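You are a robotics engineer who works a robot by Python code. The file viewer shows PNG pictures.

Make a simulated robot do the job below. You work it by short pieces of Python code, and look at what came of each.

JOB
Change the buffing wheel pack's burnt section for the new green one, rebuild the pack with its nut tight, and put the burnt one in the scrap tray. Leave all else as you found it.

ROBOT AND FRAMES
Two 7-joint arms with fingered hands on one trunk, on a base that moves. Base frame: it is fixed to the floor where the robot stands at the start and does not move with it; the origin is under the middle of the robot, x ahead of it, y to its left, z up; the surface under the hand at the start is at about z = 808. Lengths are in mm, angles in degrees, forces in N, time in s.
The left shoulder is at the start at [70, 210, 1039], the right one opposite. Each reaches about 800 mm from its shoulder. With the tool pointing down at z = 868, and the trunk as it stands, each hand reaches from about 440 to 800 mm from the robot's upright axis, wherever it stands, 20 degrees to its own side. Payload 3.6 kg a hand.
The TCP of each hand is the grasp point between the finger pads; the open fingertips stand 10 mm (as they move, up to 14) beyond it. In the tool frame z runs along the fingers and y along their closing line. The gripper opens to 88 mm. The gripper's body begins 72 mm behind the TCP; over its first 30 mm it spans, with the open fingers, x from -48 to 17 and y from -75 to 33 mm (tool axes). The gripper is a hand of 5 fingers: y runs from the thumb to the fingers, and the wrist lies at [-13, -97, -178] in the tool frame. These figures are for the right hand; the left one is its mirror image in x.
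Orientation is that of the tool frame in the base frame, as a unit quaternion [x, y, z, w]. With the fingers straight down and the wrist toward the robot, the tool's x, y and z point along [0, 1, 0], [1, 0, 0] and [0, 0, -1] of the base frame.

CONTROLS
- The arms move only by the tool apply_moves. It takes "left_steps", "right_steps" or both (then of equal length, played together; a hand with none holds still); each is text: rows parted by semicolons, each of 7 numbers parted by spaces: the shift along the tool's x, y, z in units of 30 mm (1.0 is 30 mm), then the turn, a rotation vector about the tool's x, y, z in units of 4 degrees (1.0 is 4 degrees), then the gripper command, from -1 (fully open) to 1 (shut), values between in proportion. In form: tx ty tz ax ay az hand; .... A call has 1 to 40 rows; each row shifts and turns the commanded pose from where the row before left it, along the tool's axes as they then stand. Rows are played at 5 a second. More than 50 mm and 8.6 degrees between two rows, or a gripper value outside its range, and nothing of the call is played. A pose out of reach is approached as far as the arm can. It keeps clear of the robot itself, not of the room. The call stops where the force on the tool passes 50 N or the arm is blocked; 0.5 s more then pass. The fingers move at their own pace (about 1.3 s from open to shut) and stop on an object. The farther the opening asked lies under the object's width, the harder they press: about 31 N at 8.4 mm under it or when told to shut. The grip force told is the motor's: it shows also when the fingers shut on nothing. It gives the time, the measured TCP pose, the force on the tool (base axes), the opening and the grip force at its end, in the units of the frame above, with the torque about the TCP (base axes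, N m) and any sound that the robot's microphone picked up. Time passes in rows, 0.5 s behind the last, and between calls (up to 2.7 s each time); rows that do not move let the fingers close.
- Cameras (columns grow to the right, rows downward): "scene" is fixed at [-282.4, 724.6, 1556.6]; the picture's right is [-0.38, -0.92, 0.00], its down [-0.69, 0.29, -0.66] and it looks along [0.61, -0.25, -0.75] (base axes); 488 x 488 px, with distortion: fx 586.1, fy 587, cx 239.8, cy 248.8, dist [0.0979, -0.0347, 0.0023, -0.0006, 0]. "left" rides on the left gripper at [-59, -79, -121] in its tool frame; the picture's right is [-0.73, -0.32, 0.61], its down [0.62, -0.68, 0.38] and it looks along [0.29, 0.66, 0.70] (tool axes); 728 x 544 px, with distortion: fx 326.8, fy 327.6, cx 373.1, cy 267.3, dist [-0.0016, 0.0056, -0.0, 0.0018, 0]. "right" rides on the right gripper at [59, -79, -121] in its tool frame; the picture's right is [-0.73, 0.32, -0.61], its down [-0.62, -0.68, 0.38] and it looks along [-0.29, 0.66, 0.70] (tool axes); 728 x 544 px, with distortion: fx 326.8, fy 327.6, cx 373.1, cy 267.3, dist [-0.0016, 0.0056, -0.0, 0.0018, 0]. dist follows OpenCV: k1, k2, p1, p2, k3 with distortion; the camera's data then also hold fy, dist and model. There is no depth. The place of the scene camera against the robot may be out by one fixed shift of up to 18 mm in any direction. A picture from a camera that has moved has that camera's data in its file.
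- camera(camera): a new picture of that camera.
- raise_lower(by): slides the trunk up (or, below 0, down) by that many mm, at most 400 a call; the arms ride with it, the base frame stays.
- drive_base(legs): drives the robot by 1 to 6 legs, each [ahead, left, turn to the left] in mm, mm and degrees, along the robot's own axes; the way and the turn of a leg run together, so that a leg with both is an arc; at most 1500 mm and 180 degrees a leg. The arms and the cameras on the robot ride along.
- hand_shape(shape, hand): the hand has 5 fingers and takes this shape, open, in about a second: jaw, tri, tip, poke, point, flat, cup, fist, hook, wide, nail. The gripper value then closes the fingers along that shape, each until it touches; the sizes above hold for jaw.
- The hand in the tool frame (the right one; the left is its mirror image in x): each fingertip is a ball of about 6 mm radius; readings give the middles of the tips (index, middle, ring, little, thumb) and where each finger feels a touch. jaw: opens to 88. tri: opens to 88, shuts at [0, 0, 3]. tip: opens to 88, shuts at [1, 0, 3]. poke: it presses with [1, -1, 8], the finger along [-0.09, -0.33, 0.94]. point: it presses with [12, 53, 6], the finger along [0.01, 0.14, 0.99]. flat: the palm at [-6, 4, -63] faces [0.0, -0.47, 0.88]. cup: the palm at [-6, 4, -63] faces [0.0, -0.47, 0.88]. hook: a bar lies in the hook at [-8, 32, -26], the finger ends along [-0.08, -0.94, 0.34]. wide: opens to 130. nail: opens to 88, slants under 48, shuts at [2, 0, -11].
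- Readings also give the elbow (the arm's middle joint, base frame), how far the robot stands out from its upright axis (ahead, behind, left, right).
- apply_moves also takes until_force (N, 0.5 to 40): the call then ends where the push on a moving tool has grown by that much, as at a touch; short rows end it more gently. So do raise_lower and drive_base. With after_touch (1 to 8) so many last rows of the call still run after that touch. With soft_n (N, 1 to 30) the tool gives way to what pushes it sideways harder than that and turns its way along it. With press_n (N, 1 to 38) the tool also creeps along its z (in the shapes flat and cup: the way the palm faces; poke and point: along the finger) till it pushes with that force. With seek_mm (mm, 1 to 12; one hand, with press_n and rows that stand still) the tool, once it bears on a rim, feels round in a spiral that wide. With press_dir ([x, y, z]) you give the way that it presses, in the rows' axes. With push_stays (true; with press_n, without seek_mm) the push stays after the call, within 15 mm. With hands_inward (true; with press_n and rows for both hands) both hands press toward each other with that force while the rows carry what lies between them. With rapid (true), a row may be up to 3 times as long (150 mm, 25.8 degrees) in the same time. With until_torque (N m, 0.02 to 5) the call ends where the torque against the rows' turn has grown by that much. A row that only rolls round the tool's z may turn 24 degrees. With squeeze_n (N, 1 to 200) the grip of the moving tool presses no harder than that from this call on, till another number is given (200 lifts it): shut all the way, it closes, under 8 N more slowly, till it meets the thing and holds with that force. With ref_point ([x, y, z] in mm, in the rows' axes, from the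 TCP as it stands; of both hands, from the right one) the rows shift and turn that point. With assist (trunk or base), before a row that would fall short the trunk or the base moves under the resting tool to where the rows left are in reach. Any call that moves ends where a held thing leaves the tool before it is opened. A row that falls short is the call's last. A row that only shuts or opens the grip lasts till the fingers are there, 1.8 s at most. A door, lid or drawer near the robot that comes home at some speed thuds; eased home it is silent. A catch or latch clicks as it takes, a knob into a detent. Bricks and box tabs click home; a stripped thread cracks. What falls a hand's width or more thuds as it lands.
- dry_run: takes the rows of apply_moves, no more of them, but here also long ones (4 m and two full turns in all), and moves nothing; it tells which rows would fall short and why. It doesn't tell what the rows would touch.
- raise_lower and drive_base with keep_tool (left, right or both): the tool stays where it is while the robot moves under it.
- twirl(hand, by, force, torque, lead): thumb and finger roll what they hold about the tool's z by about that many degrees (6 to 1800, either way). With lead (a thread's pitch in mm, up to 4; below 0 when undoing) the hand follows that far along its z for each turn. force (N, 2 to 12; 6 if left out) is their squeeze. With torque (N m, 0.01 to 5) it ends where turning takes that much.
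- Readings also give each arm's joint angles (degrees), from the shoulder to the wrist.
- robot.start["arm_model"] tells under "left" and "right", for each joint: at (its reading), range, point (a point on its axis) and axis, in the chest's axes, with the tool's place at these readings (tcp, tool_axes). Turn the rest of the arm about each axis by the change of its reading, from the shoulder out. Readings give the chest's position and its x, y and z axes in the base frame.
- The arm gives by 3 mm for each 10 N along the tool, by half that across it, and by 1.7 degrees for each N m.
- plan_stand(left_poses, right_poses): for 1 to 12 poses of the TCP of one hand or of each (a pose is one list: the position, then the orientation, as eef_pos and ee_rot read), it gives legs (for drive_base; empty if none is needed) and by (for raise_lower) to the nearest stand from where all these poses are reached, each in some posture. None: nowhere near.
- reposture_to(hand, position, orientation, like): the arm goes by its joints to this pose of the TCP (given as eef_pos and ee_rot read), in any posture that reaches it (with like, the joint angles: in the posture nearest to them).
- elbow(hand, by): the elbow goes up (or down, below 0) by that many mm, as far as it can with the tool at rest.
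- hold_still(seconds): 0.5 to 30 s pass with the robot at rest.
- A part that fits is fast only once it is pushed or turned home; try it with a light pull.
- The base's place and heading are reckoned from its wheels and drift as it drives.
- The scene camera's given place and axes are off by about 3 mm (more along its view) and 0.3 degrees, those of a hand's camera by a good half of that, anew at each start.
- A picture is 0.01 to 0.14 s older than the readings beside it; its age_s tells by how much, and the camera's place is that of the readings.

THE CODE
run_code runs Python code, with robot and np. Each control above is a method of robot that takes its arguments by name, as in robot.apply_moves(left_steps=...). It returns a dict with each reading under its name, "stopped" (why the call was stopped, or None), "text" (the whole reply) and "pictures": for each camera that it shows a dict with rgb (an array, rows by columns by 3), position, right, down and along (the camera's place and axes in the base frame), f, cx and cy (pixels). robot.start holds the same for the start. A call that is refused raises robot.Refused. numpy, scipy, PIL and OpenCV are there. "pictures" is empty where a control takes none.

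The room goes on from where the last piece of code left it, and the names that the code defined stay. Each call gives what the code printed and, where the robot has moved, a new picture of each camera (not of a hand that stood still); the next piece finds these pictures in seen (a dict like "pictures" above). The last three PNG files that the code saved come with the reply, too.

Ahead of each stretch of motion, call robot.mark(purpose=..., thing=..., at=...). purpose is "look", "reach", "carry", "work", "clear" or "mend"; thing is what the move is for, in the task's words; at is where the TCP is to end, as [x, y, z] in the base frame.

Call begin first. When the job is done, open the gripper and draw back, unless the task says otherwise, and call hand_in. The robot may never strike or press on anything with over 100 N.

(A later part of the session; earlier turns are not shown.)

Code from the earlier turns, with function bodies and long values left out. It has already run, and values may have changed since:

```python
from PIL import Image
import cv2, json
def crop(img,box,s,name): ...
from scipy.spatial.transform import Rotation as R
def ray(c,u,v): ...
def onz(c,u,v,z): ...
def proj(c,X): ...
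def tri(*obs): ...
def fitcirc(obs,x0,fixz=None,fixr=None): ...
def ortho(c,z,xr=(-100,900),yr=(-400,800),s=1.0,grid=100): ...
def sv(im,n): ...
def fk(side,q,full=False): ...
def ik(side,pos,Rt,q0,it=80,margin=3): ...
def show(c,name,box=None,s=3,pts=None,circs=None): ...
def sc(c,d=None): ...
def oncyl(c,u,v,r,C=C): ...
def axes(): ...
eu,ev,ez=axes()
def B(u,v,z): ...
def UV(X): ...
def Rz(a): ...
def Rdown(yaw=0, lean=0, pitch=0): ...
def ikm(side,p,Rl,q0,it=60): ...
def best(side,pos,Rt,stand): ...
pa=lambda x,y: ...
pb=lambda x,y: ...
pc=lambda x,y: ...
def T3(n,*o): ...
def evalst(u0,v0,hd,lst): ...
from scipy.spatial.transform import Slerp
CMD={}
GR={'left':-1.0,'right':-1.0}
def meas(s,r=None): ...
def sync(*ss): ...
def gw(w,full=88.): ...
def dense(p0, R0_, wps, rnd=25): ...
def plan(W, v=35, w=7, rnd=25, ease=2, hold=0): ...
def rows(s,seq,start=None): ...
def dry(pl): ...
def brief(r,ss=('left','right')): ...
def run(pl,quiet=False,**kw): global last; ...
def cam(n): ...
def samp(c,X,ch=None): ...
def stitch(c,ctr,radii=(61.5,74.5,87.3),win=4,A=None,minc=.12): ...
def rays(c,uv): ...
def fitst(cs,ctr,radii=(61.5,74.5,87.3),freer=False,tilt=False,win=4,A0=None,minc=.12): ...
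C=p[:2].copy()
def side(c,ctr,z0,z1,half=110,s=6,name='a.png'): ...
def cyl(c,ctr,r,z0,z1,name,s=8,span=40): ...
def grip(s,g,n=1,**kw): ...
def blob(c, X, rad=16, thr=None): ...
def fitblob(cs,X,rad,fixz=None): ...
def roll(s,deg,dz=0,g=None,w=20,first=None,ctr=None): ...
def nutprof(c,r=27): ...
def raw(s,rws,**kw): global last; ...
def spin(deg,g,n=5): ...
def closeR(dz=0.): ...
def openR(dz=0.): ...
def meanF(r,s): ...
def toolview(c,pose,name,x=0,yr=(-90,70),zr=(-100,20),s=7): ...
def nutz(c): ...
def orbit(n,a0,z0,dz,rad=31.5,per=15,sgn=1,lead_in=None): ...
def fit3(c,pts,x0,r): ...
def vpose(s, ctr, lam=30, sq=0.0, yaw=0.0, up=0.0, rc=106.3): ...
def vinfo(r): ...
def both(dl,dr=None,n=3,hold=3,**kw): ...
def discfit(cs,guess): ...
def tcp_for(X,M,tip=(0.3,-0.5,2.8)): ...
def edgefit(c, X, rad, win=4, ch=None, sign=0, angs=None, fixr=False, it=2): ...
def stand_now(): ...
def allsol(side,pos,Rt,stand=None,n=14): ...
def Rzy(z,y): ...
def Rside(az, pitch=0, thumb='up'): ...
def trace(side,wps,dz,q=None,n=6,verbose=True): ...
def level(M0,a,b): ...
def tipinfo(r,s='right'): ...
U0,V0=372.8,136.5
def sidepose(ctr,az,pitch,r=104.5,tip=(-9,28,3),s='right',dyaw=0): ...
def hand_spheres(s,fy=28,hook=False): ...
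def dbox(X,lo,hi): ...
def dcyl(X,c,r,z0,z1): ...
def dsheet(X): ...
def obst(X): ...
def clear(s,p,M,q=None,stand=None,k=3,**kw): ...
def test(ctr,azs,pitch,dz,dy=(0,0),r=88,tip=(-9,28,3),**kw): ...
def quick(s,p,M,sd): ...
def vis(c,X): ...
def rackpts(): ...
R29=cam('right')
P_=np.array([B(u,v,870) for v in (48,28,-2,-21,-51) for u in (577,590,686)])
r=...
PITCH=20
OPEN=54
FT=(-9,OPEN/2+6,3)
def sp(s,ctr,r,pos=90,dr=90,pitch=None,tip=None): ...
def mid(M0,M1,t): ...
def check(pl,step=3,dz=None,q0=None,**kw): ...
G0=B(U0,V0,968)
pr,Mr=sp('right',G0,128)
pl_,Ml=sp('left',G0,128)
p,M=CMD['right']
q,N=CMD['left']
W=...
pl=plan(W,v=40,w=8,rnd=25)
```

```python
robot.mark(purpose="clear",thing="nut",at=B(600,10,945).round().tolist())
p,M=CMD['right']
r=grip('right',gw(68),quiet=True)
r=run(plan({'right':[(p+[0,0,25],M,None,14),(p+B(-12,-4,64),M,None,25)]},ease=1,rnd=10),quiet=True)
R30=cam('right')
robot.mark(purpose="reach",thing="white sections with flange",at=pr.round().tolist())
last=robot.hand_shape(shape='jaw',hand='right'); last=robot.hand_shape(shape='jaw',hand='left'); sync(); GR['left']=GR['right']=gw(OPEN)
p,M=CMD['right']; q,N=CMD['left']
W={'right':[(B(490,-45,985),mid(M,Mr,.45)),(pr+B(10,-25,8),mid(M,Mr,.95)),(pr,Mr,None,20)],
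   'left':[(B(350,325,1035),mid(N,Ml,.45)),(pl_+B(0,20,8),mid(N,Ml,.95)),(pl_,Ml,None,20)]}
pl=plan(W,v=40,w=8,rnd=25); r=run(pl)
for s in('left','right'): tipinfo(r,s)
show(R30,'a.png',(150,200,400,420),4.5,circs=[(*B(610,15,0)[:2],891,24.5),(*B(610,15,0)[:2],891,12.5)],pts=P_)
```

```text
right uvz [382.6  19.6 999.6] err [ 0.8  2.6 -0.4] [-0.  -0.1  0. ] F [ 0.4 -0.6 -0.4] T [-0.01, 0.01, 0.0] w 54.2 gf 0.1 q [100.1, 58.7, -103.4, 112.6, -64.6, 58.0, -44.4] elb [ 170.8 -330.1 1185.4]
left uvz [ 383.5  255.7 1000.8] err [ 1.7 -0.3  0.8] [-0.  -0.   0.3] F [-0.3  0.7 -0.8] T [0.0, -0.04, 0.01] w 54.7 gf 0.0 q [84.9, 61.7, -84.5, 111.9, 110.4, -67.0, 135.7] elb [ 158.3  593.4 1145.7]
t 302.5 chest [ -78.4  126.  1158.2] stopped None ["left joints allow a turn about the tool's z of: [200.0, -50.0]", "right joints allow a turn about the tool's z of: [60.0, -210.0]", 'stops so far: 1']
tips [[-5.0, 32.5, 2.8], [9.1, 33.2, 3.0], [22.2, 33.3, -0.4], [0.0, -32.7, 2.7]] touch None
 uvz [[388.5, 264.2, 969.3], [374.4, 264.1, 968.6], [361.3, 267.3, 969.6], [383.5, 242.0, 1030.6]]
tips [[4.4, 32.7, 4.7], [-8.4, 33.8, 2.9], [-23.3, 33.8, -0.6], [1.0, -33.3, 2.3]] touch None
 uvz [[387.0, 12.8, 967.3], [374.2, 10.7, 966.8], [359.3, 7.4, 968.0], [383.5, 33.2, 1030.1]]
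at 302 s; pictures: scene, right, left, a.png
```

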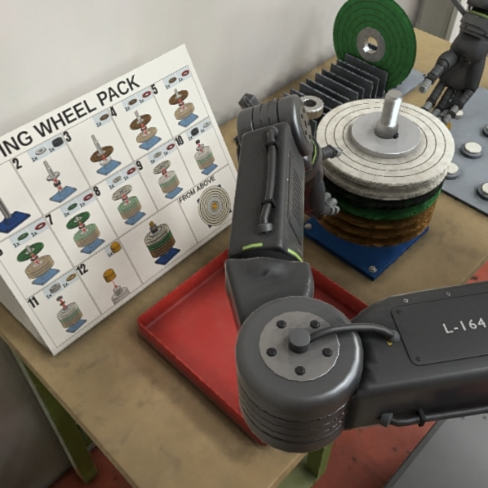

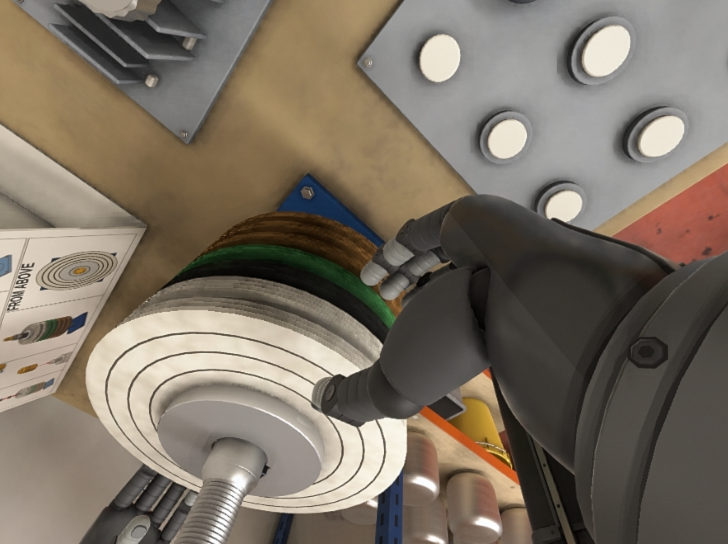

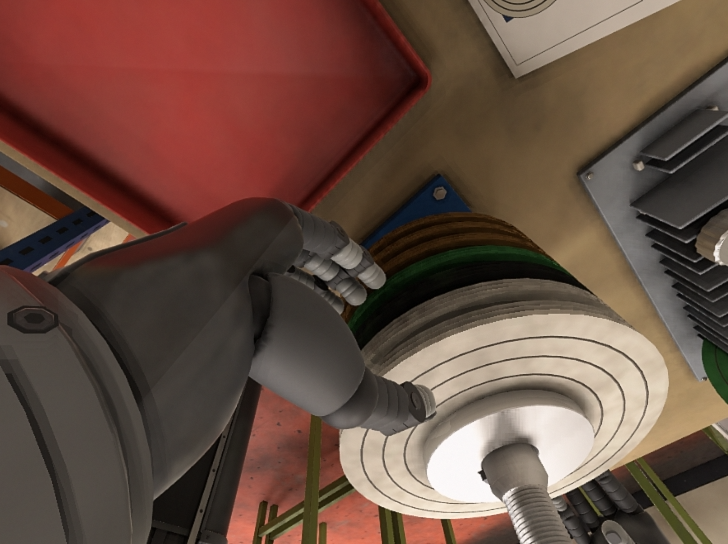

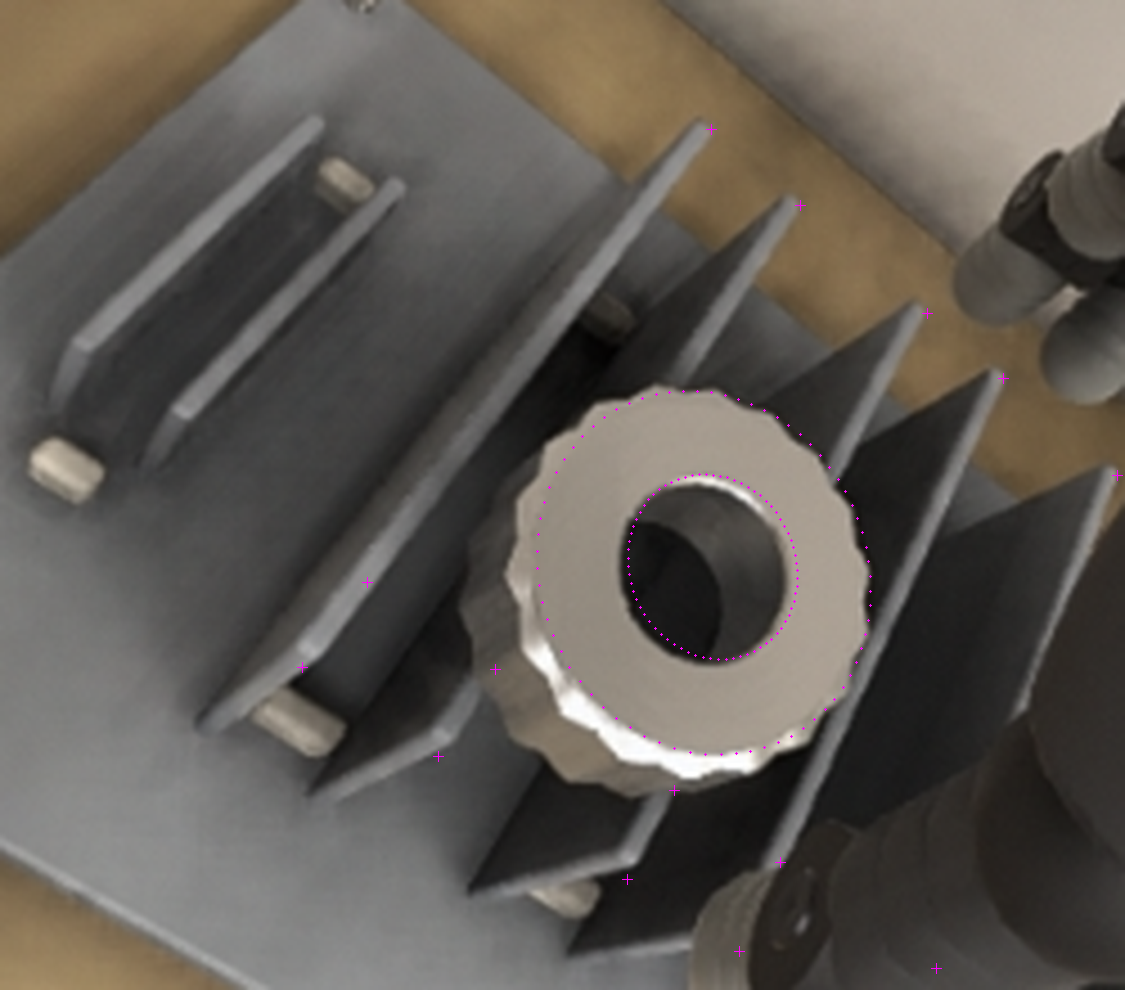

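```python
sync(); L31,R31=cam('left'),cam('right')
discfit([L31,R31],[*C,1003])
toolview(R31,CMD['right'],'a.png',x=5,yr=(-50,80),zr=(-70,50),s=7)
cyl(R31,C,100,920,1010,'b.png',s=9,span=50)
cyl(L31,C,100,920,1010,'c.png',s=9,span=50)
print(robot.camera(camera='left').keys())
```

```text
ctr [ 375.6  137.7 1004.4] tilt(u,v) [-0.  -0.1] 0.08 [201]
ctr [ 374.1  137.9 1003. ] tilt(u,v) [-0.   0.1] 0.06 [200]
dict_keys(['stopped', 'text', 'taken', 'pictures'])
at 302 s; pictures: a.png, b.png, c.png
```

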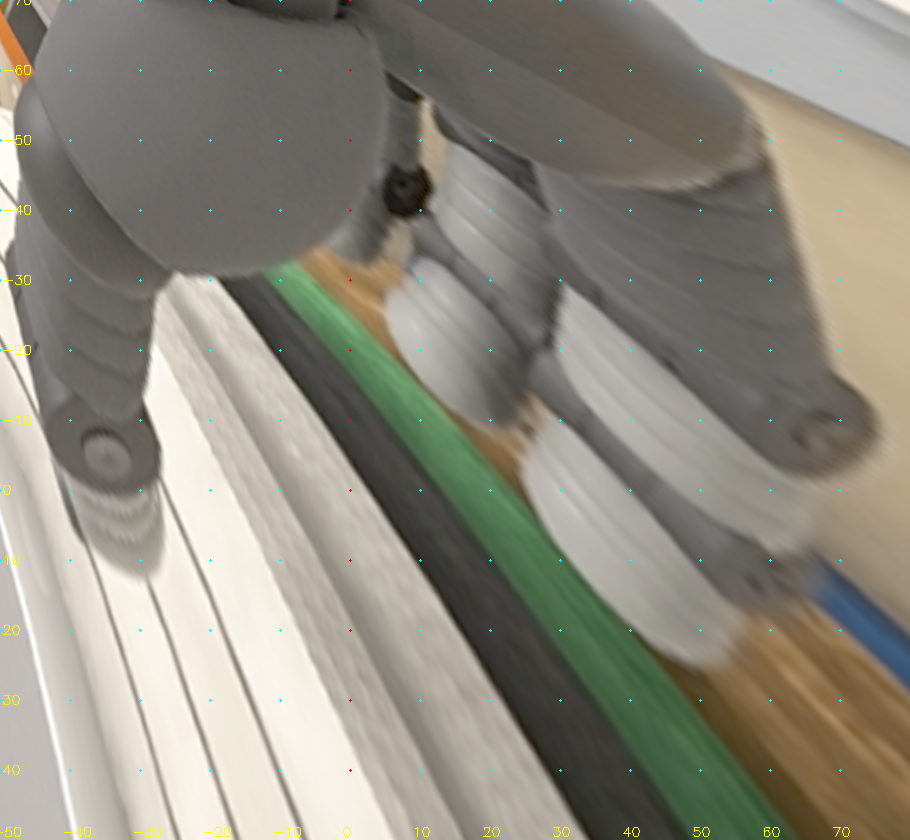

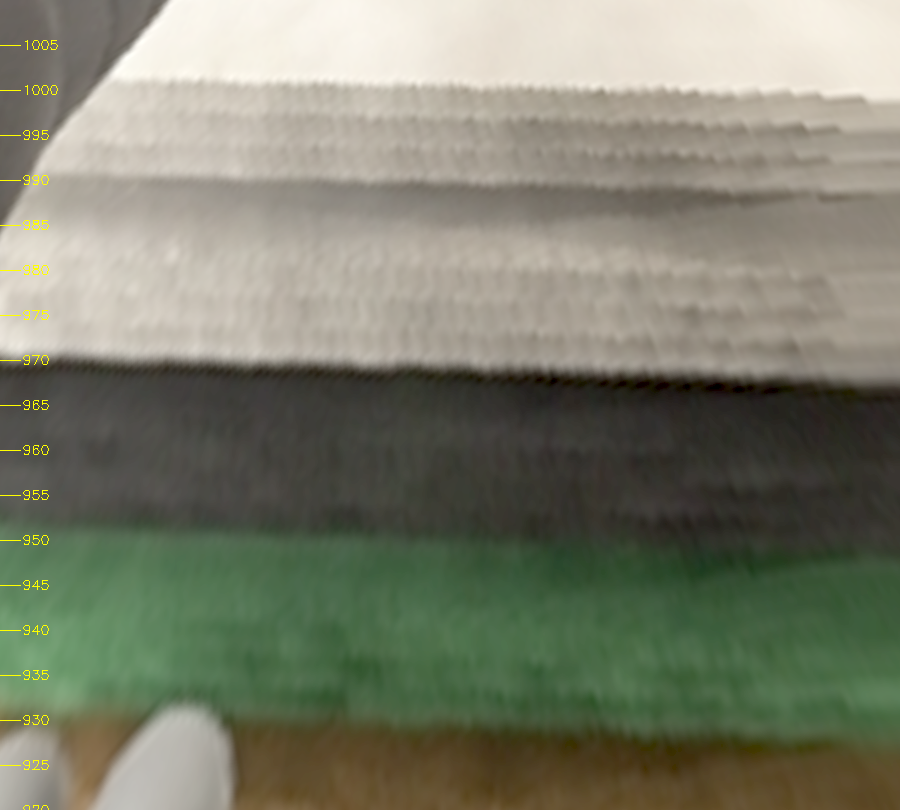

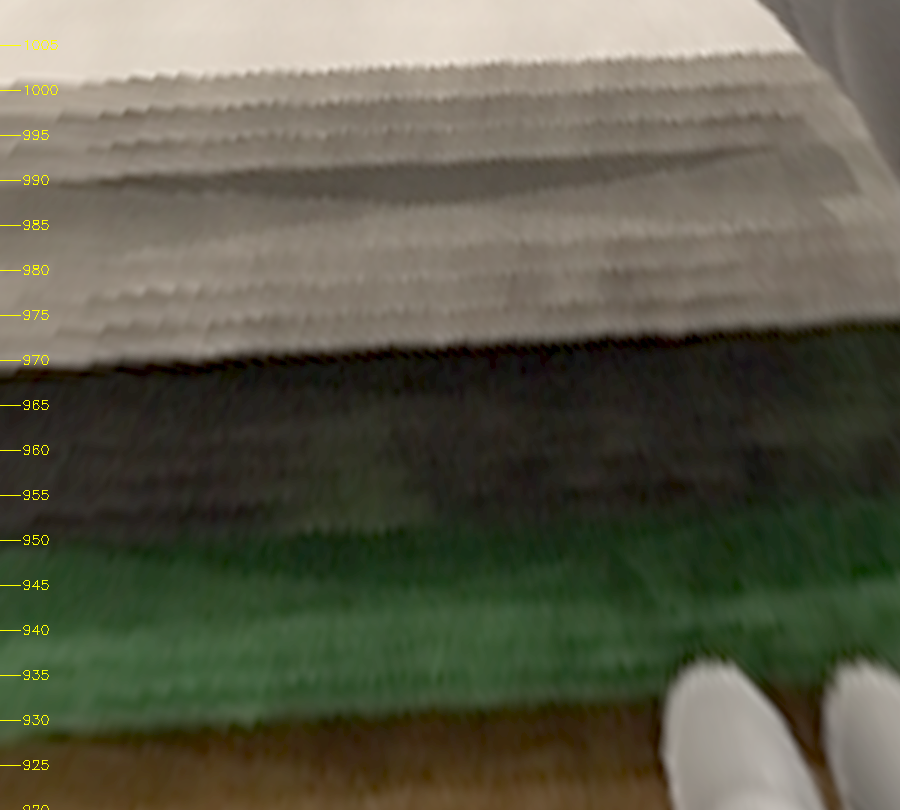

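```python
def finfo(r,ctr=None):
    ctr=B(U0,V0,0) if ctr is None else ctr
    for s in('left','right'):
        p,M=meas(s,r); t=np.array(r[s+'_fingertips']); X=p+t@M.T
        print(s,'err',UV(p-CMD[s][0]),'F',meanF(r,s),'T',np.round(UV(r[s+'_torque']),2).tolist(),'w',r[s+'_grip_width'],'gf',r[s+'_grip_force'])
        print('   r',np.linalg.norm((X-ctr)[:,:2],axis=1).round(1),'z',X[:,2].round(1),'tool',t[:3].tolist())
        T=r.get(s+'_touch')
        if T: print('   touch',[None if a is None else (round(float(np.linalg.norm((p+M@np.array(a)-ctr)[:2])),1),round(float((p+M@np.array(a))[2]),1)) for a in T])
    print('sumF',meanF(r,'left')+meanF(r,'right'),'t',r['time_s'],r['stopped'],[l for l in r['text'].split('\n') if 'heard' in l or 'ended' in l or 'touch after' in l])
def two(L,rnd=1.5,ease=1,hold=4,w=4,**kw):
    # L: list of (ctr, r, speed[, dict])
    W={s:[(*sp(s,x[0],x[1],**(x[3] if len(x)>3 else {})),None,x[2]) for x in L] for s in('left','right')}
    return plan(W,ease=ease,rnd=rnd,hold=hold,w=w)
AXc=lambda z:B(373.2,136.8,z)
robot.mark(purpose="reach",thing="white sections with flange",at=sp('right',AXc(969),99)[0].round().tolist())
r=run(two([(AXc(968.8),106,8),(AXc(969.3),99,2)]),quiet=True,until_force=16); finfo(r)
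L32,R32=cam('left'),cam('right'); discfit([L32,R32],[*C,1004]);
```

```text
left err [0. 0. 0.] F [-0.   6.7  0.8] T [0.04, -0.02, 0.02] w 54.7 gf 0.1
   r [104.3 103.5 107.6 119.1  81.1] z [ 970.1  969.4  970.5  973.1 1031.2] tool [[-5.0, 32.5, 2.8], [9.1, 33.2, 3.0], [22.2, 33.3, -0.4]]
   touch [None, (101.0, 969.8), None, None, None]
right err [0. 0. 0.] F [-0.1 -5.9  1. ] T [0.03, 0.01, 0.02] w 53.7 gf 0.0
   r [102.9 103.  107.  118.3  80.8] z [ 971.2  971.7  972.1  974.  1034. ] tool [[5.5, 33.1, 3.9], [-8.6, 33.1, 2.6], [-23.3, 33.8, -0.6]]
sumF [-0.1  0.8  1.8] t 305.2 stopped in row 10 (left hand): the force on the tool changed by as much as was asked; the commanded pose now lies on the row's line, as far along as the tool got []
ctr [ 374.5  137.1 1005.4] tilt(u,v) [-0.1  0.2] 0.07 [206]
ctr [ 373.5  137.2 1002.3] tilt(u,v) [-0.1  0.1] 0.05 [204]
at 305 s; pictures: scene, right, left
```

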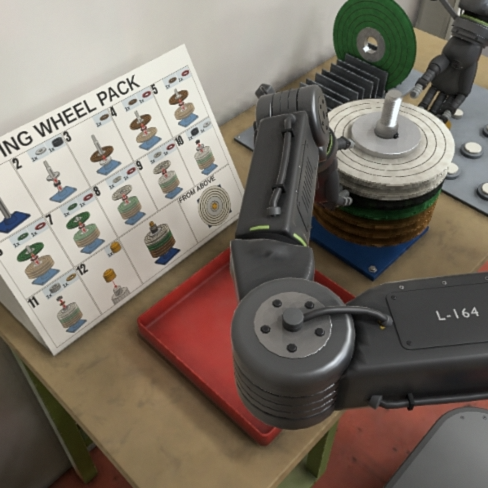

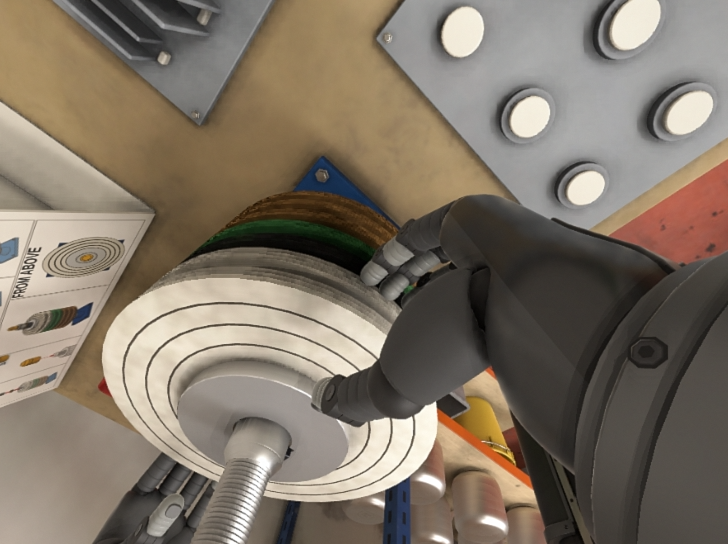

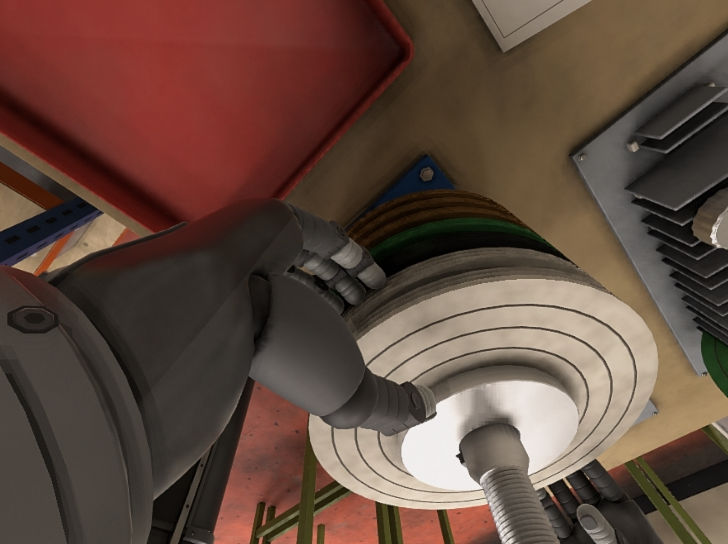

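```python
def tipoverlay(c,s,name,box,tips=None,sc_=10):
    p,M=meas(s); t=np.array(tips if tips is not None else last[s+'_fingertips'])
    X=p+t@M.T; pts=[]
    for x in X:
        d=x-c['position']; d/=np.linalg.norm(d); a=np.cross(d,ez); a/=np.linalg.norm(a); b=np.cross(d,a)
        pts+=[x+6*(a*np.cos(k)+b*np.sin(k)) for k in np.linspace(0,2*np.pi,40)]
    im=c['rgb']; A=np.array(Image.fromarray(im).crop(box).resize((int((box[2]-box[0])*sc_),int((box[3]-box[1])*sc_)),Image.LANCZOS)); A=(255*(A/255.)**.7).astype(np.uint8)
    for q in proj(c,np.array(pts)): cv2.circle(A,(int((q[0]+.5-box[0])*sc_),int((q[1]+.5-box[1])*sc_)),1,(255,0,255),-1)
    sv(A,name)
TN=np.array([[5,33,3.3],[-8.8,33.5,2.8],[-23,33.6,-.4],[0.4,-33,2.5]])
tipoverlay(R32,'right','a.png',(300,230,430,430),TN,6); tipoverlay(L32,'left','b.png',(320,230,450,430),TN*[-1,1,1],6)
```

```text
at 305 s; pictures: a.png, b.png
```

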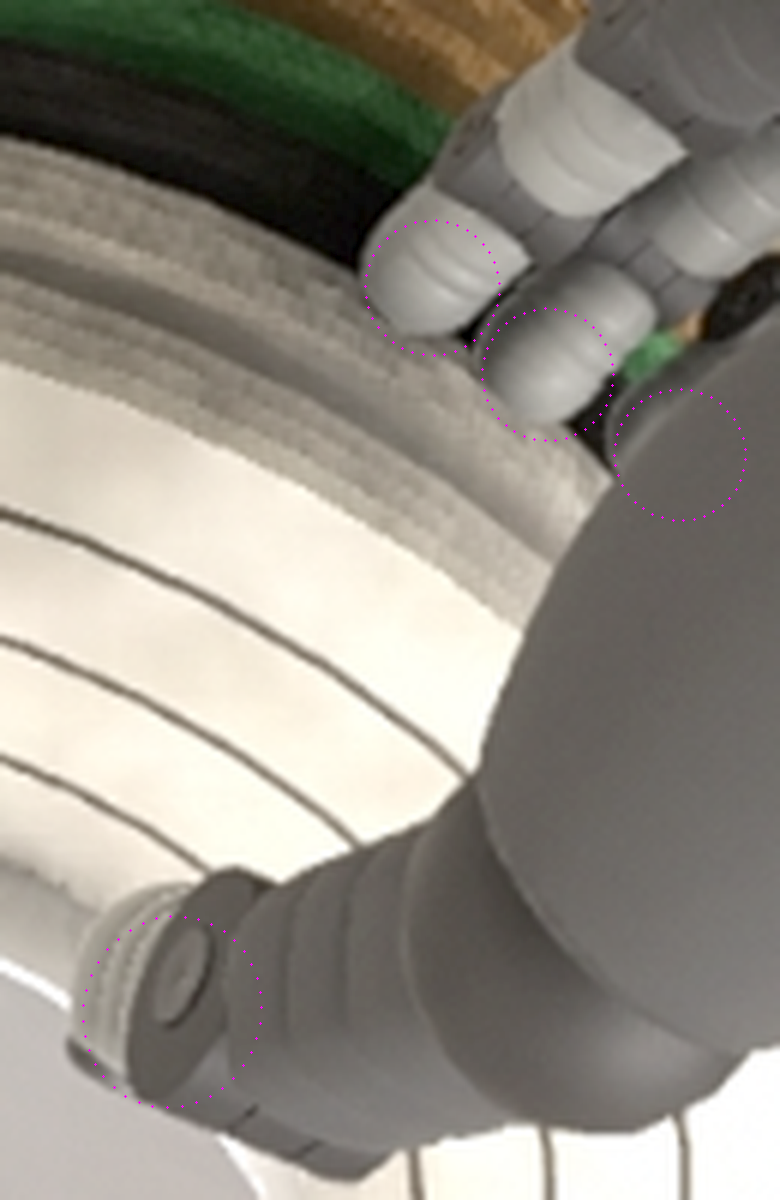

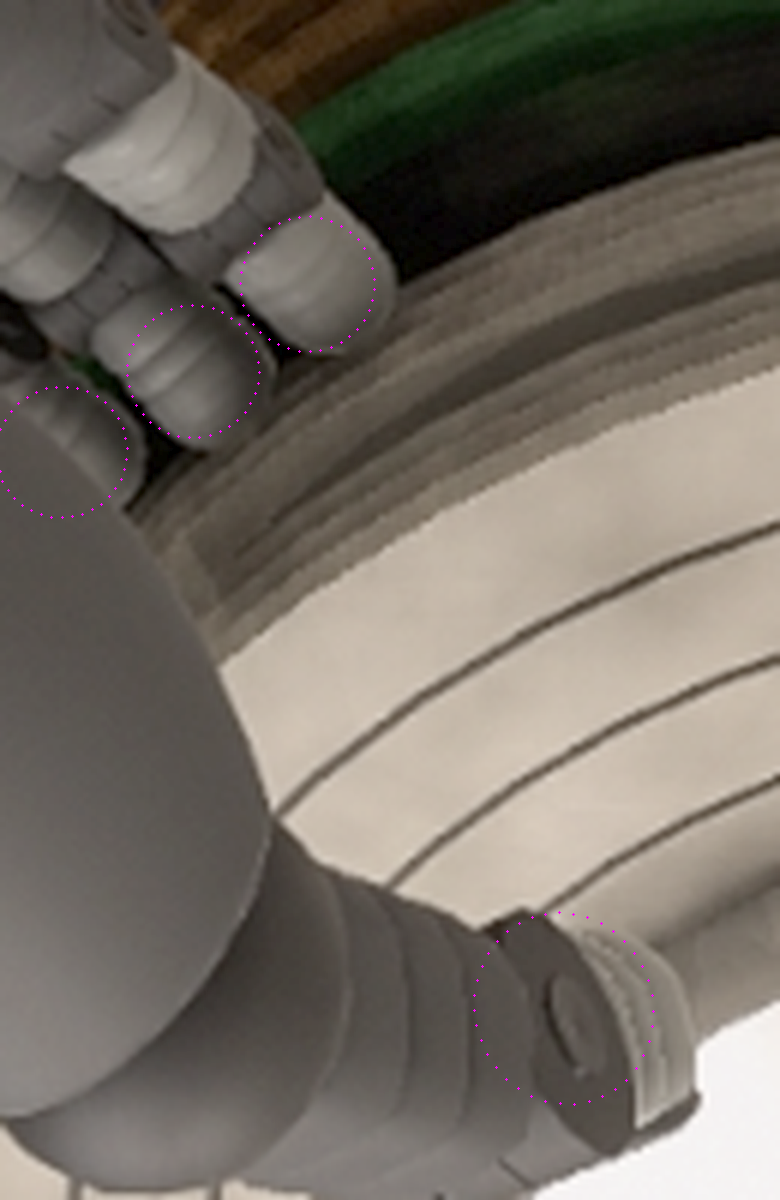

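```python
def seq2(steps,hold=4,**kw):
    # steps: list of (left uvz shift, right uvz shift, rows)
    pl={'left':[],'right':[]}; P={s:CMD[s][0].copy() for s in pl}
    for dl,dr,n in steps:
        for s,d in(('left',dl),('right',dr)):
            pl[s]+=[(P[s]+B(*d)*(i+1)/n,CMD[s][1],GR[s]) for i in range(n)]; P[s]=P[s]+B(*d)
    for s in pl: pl[s]+=[pl[s][-1]]*hold
    return run(pl,quiet=True,**kw)
r=seq2([((0,0,0),(0,-2.5,-1),1),((0,0,-.3),(0,0,-3),2),((0,-3,0),(0,6,0),3)]); finfo(r)
L32,R32=cam('left'),cam('right'); discfit([L32,R32],[*C,1004]);
```

```text
left err [ 0.6  2.8 -0.2] F [0.1 7.1 1.6] T [0.25, 0.02, -0.09] w 54.7 gf 0.1
   r [104.4 103.5 107.5 118.8  80.7] z [ 969.6  968.9  970.1  972.7 1030.6] tool [[-5.0, 32.5, 2.8], [9.1, 33.2, 3.0], [22.2, 33.3, -0.4]]
   touch [(100.4, 968.7), (101.2, 969.1), None, None, None]
right err [-0.1 -1.4 -0.3] F [ 0.6 -6.1  2.3] T [-0.26, -0.02, 0.03] w 53.4 gf 0.0
   r [102.5 100.2 105.1 116.4  78.5] z [ 967.1  968.7  967.9  969.9 1029.6] tool [[4.7, 33.6, 2.4], [-8.5, 31.6, 3.0], [-23.3, 33.8, -0.6]]
   touch [None, (97.8, 970.7), None, None, None]
sumF [0.7 0.9 3.9] t 307.4 None []
ctr [ 375.6  137.4 1005.2] tilt(u,v) [-0.   0.4] 0.06 [209]
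ctr [ 373.5  137.3 1002.6] tilt(u,v) [-0.1  0.5] 0.06 [197]
at 307 s; pictures: scene, right
```

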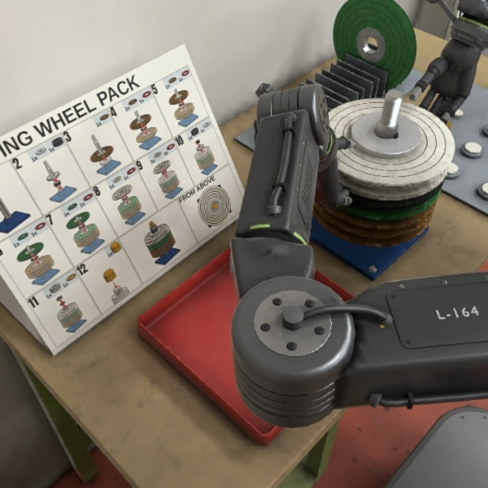

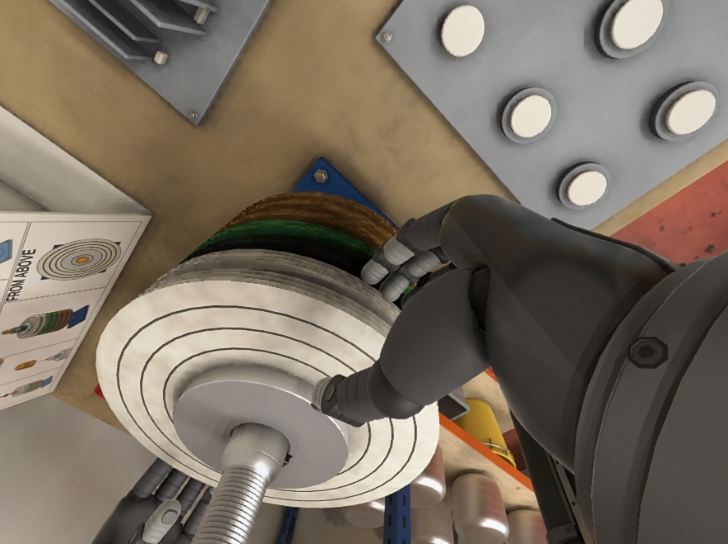

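```python
robot.mark(purpose="carry",thing="white sections with flange",at=sp('right',B(610,15,886),85)[0].round().tolist())
r=seq2([((0,-2.5,1),(0,2.5,1),2),((0,-2.5,4),(0,2.5,4),3)]); finfo(r)
L32,R32=cam('left'),cam('right'); discfit([L32,R32],[*C,1006]);
```

```text
left err [ 1.5  4.8 -2.3] F [-0.3 14.  -1.3] T [0.4, 0.0, -0.09] w 53.3 gf 0.0
   r [100.5 100.7 104.7 116.1  77.7] z [ 974.3  971.9  973.1  975.8 1033.4] tool [[-3.8, 30.5, 3.1], [9.1, 33.2, 3.0], [22.2, 33.3, -0.4]]
   touch [(97.2, 970.1), (99.4, 971.6), (100.1, 969.0), None, None]
right err [-1.  -1.  -2.4] F [ -0.3 -11.4   0.1] T [-0.21, 0.02, 0.08] w 54.2 gf 0.0
   r [ 97.1  94.1  99.5 111.6  73. ] z [ 970.   970.9  970.7  972.9 1032.5] tool [[4.7, 33.6, 2.4], [-8.6, 32.0, 4.0], [-23.2, 33.7, 0.0]]
   touch [(97.0, 970.0), (94.3, 970.9), (99.7, 971.7), None, None]
sumF [-0.7  2.6 -1.2] t 309.8 None []
ctr [ 373.3  137.9 1005.6] tilt(u,v) [-1.2  0.1] 0.07 [203]
ctr [ 374.6  138.2 1004.1] tilt(u,v) [-1.3  0.3] 0.06 [201]
at 310 s; pictures: scene, right, left
```

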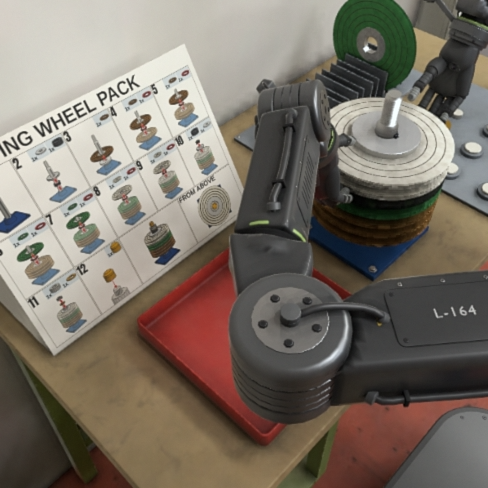

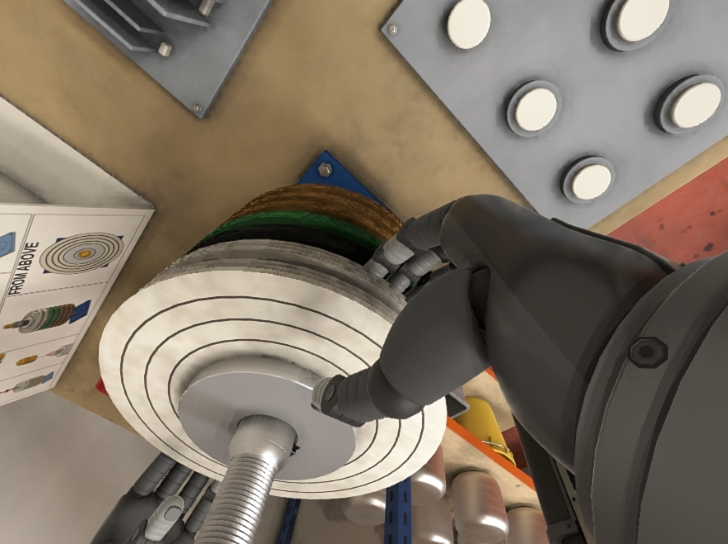

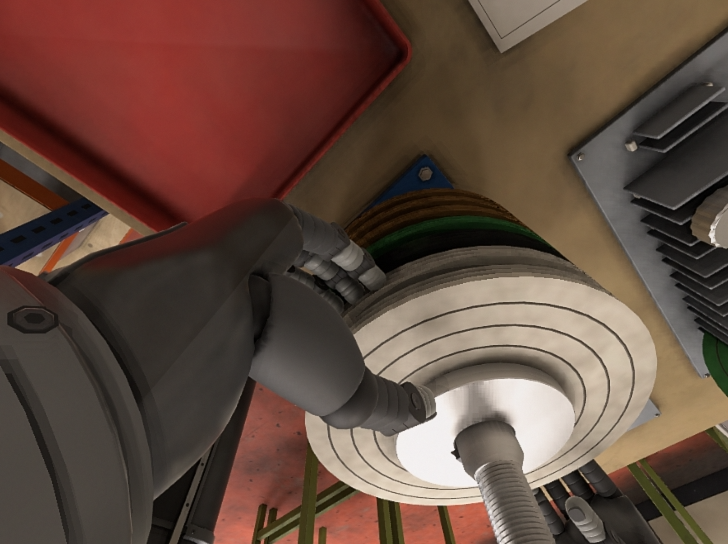

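```python
tipoverlay(R32,'right','a.png',(310,210,450,330),TN,8); tipoverlay(L32,'left','b.png',(300,210,440,330),TN*[-1,1,1],8)
S32=cam('scene'); show(S32,'c.png',(300,80,470,250),6)
```

```text
at 311 s; pictures: a.png, b.png, c.png
```

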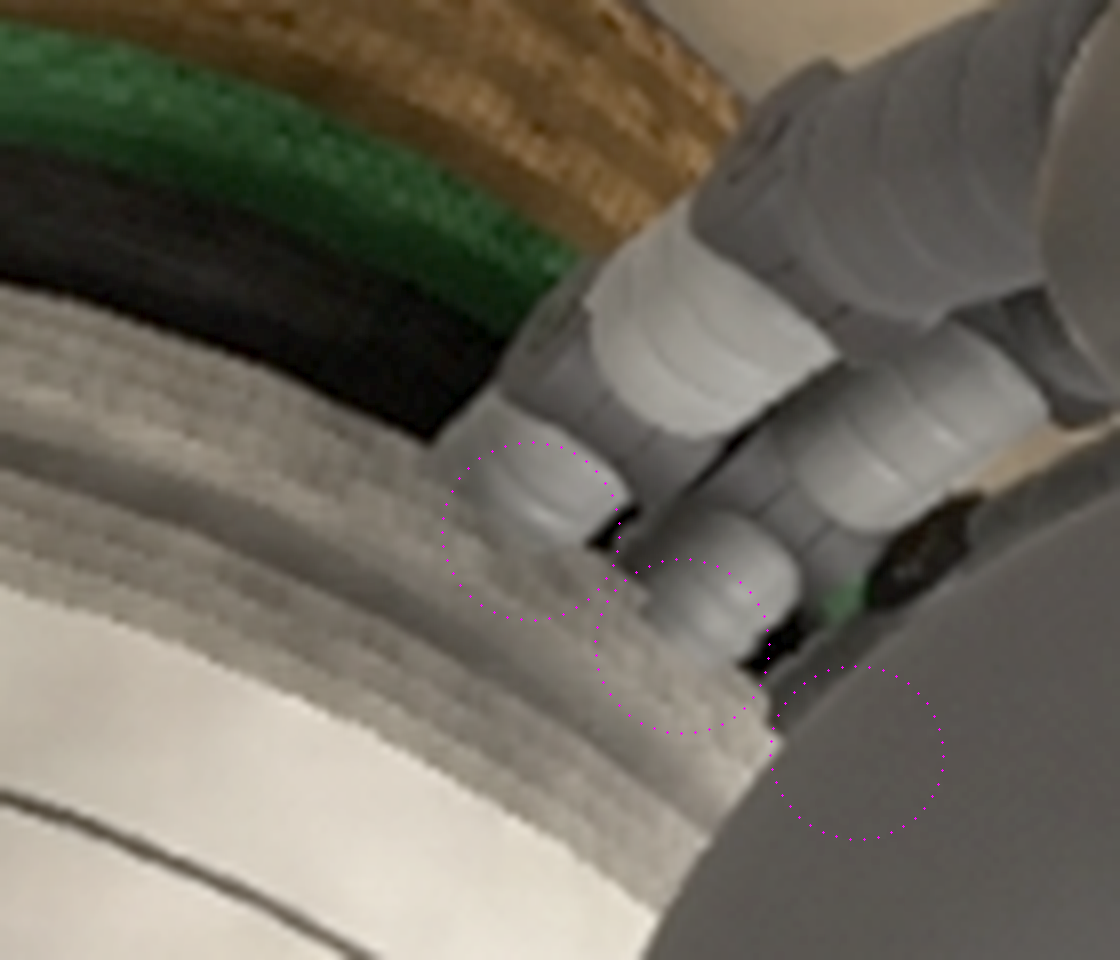

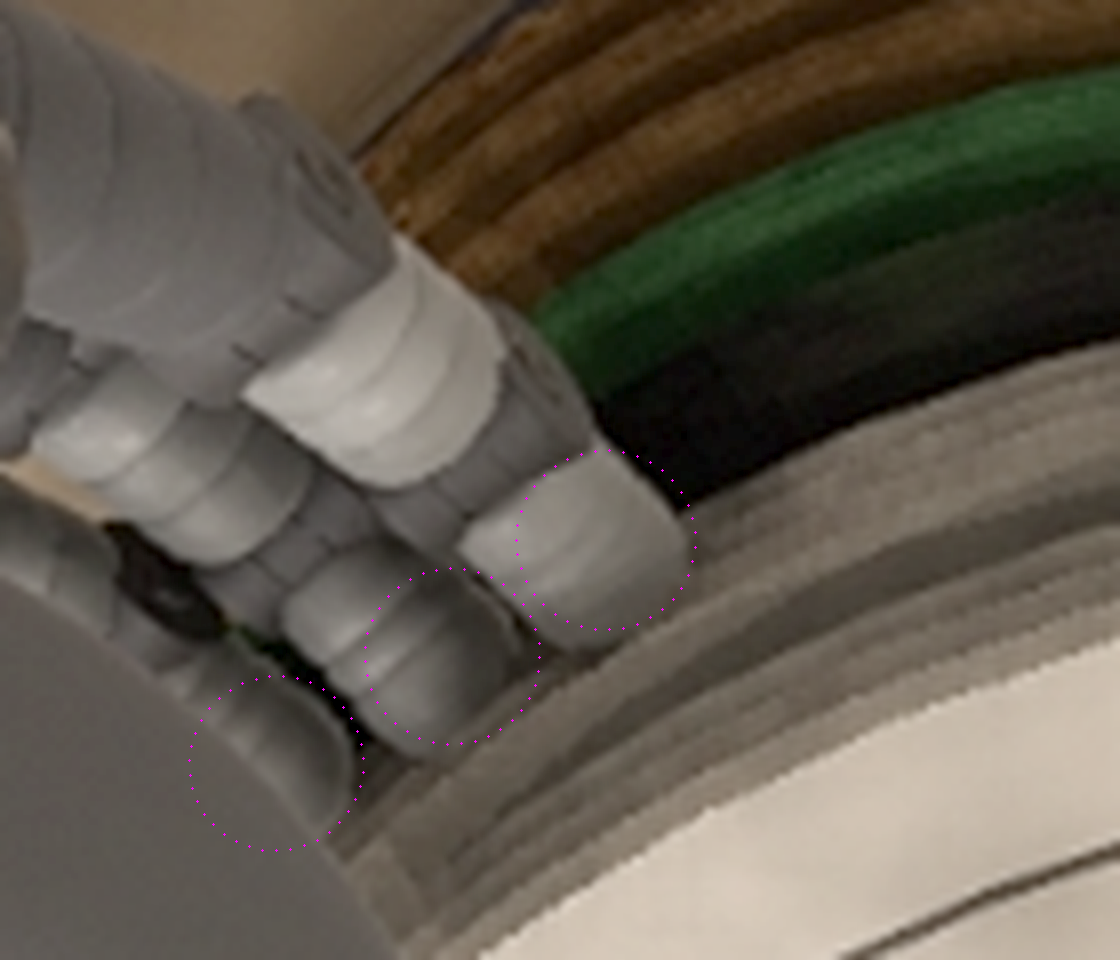

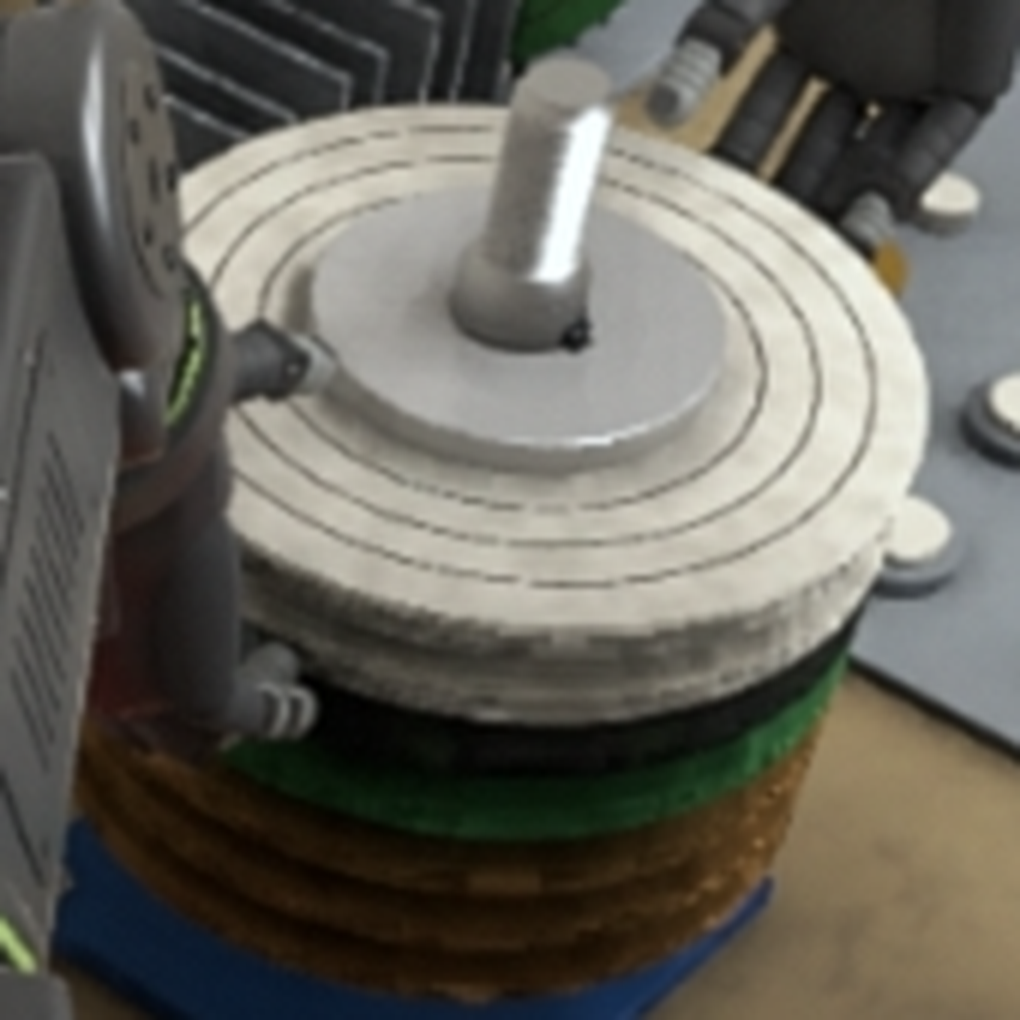

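```python
r=seq2([((0,5,-2),(0,0,.7),2),((0,0,-3.8),(0,0,.5),2),((0,-9,0),(0,2,0),4)]); finfo(r)
L32,R32=cam('left'),cam('right'); discfit([L32,R32],[*C,1006]);
tipoverlay(L32,'left','b.png',(300,210,440,330),TN*[-1,1,1],8)
```

```text
left err [1.1 9.6 0.4] F [-0.6 18.9  5.2] T [0.19, 0.04, -0.1] w 55.6 gf 0.0
   r [103.  101.6 105.6 116.9  78.2] z [ 966.9  967.1  970.   972.8 1030.2] tool [[-4.6, 35.1, 3.4], [9.6, 34.8, 3.7], [22.2, 33.3, -0.4]]
right err [ 0.6  2.1 -1.1] F [-0.6 -3.   2.2] T [-0.01, 0.01, 0.03] w 52.9 gf 0.0
   r [ 91.6  90.3  93.4 106.   68.3] z [ 972.9  972.8  973.   975.3 1035. ] tool [[5.3, 32.9, 2.9], [-10.2, 33.0, 2.8], [-23.6, 33.6, 0.7]]
sumF [-1.2 15.9  7.4] t 313.3 None []
ctr [ 374.7  137.7 1008. ] tilt(u,v) [1.4 3.6] 0.07 [210]
ctr [ 374.7  138.7 1003.8] tilt(u,v) [1.2 3.7] 0.07 [201]
at 314 s; pictures: scene, right, left, b.png
```

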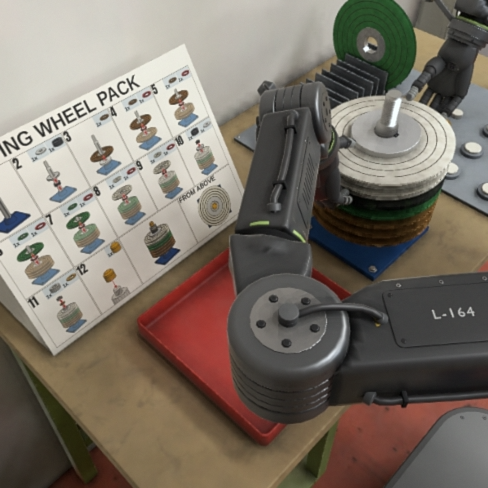

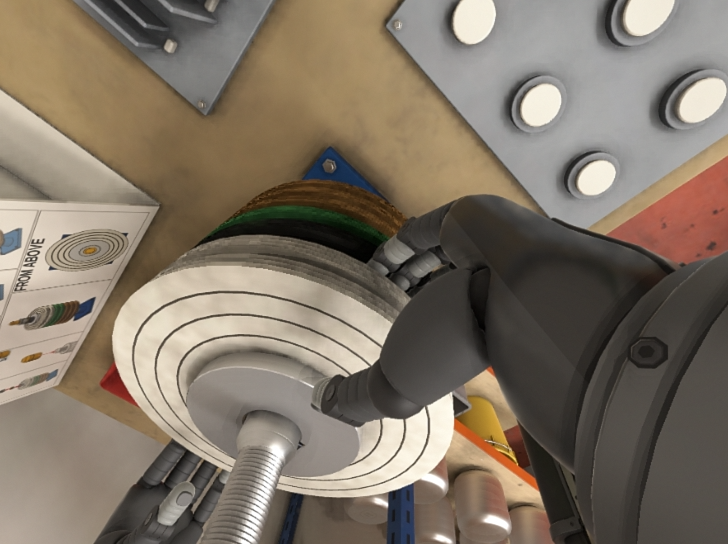

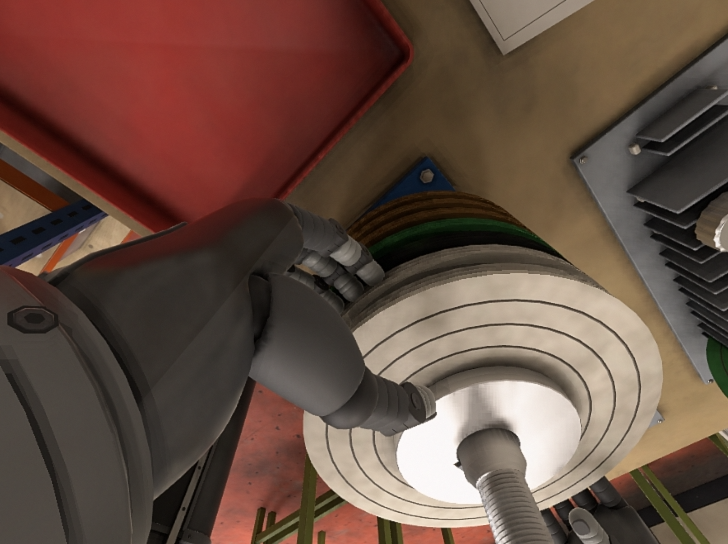

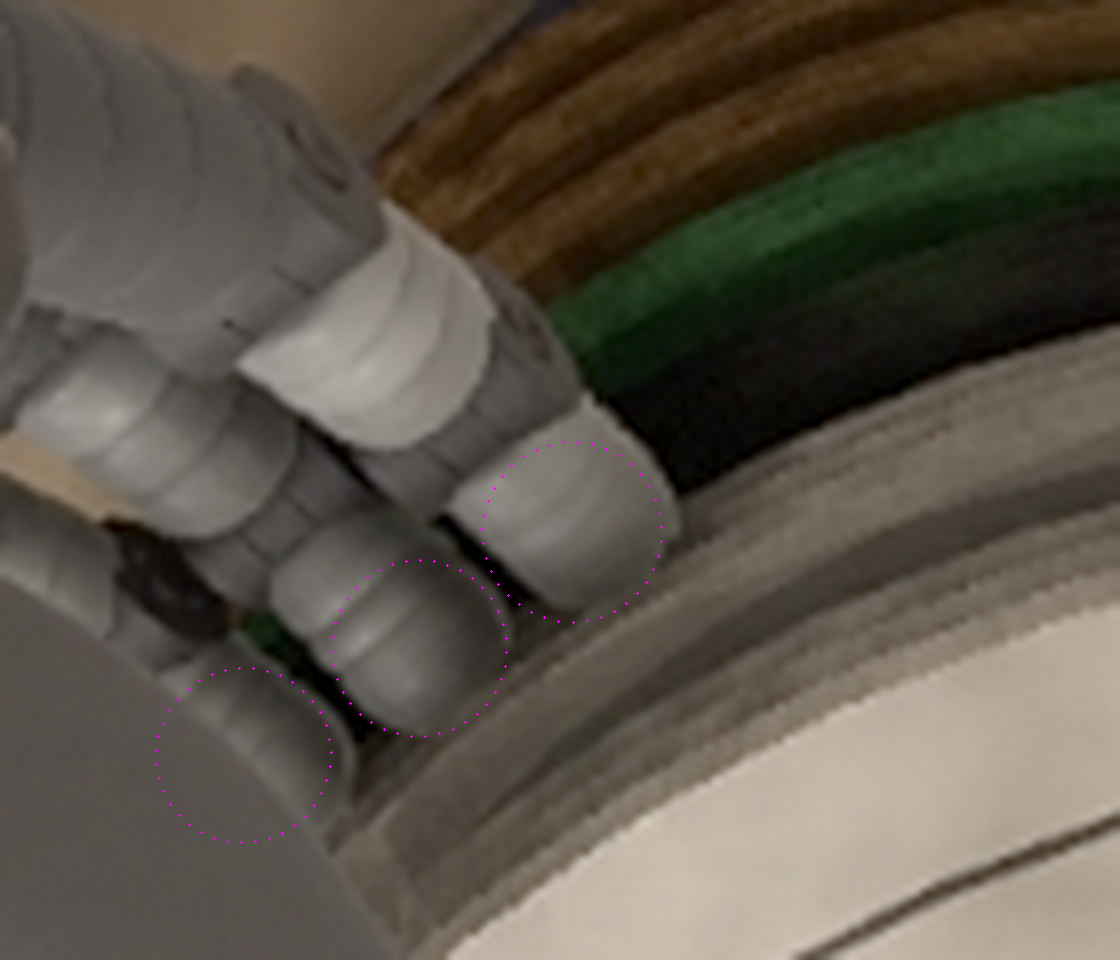

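```python
robot.mark(purpose="mend",thing="white sections with flange",at=sp('left',AXc(985),90)[0].round().tolist())
r=seq2([((0,1.5,12),(0,1,1.5),4),((0,0,10),(0,1,10),4)],hold=3,until_force=25); finfo(r)
L32,R32=cam('left'),cam('right'); discfit([L32,R32],[*C,1018]);
tipoverlay(L32,'left','b.png',(300,210,440,330),TN*[-1,1,1],8)
```

```text
left err [0. 0. 0.] F [ 1.5  5.4 -0.3] T [0.19, -0.02, -0.01] w 55.7 gf 0.0
   r [101.6 100.6 103.8 115.6  76.8] z [ 969.2  968.5  972.4  974.3 1031.4] tool [[-4.6, 34.1, 3.6], [9.6, 34.8, 3.7], [22.9, 32.2, -0.1]]
   touch [(98.2, 970.0), (98.7, 966.7), (99.1, 968.5), None, None]
right err [0. 0. 0.] F [-0.1 -0.9 -1.5] T [-0.01, 0.02, -0.03] w 53.1 gf 0.0
   r [ 92.1  90.8  93.8 106.4  69. ] z [ 970.3  972.2  972.4  974.6 1034.5] tool [[4.7, 34.8, 3.5], [-10.2, 33.0, 2.8], [-23.6, 33.6, 0.7]]
   touch [(94.2, 976.9), (94.2, 968.6), (94.4, 976.2), None, None]
sumF [ 1.5  4.5 -1.8] t 315.3 stopped in row 2 (left hand): the force on the tool changed by as much as was asked; the commanded pose now lies on the row's line, as far along as the tool got []
no fit
no fit
at 315 s; pictures: scene, b.png
```

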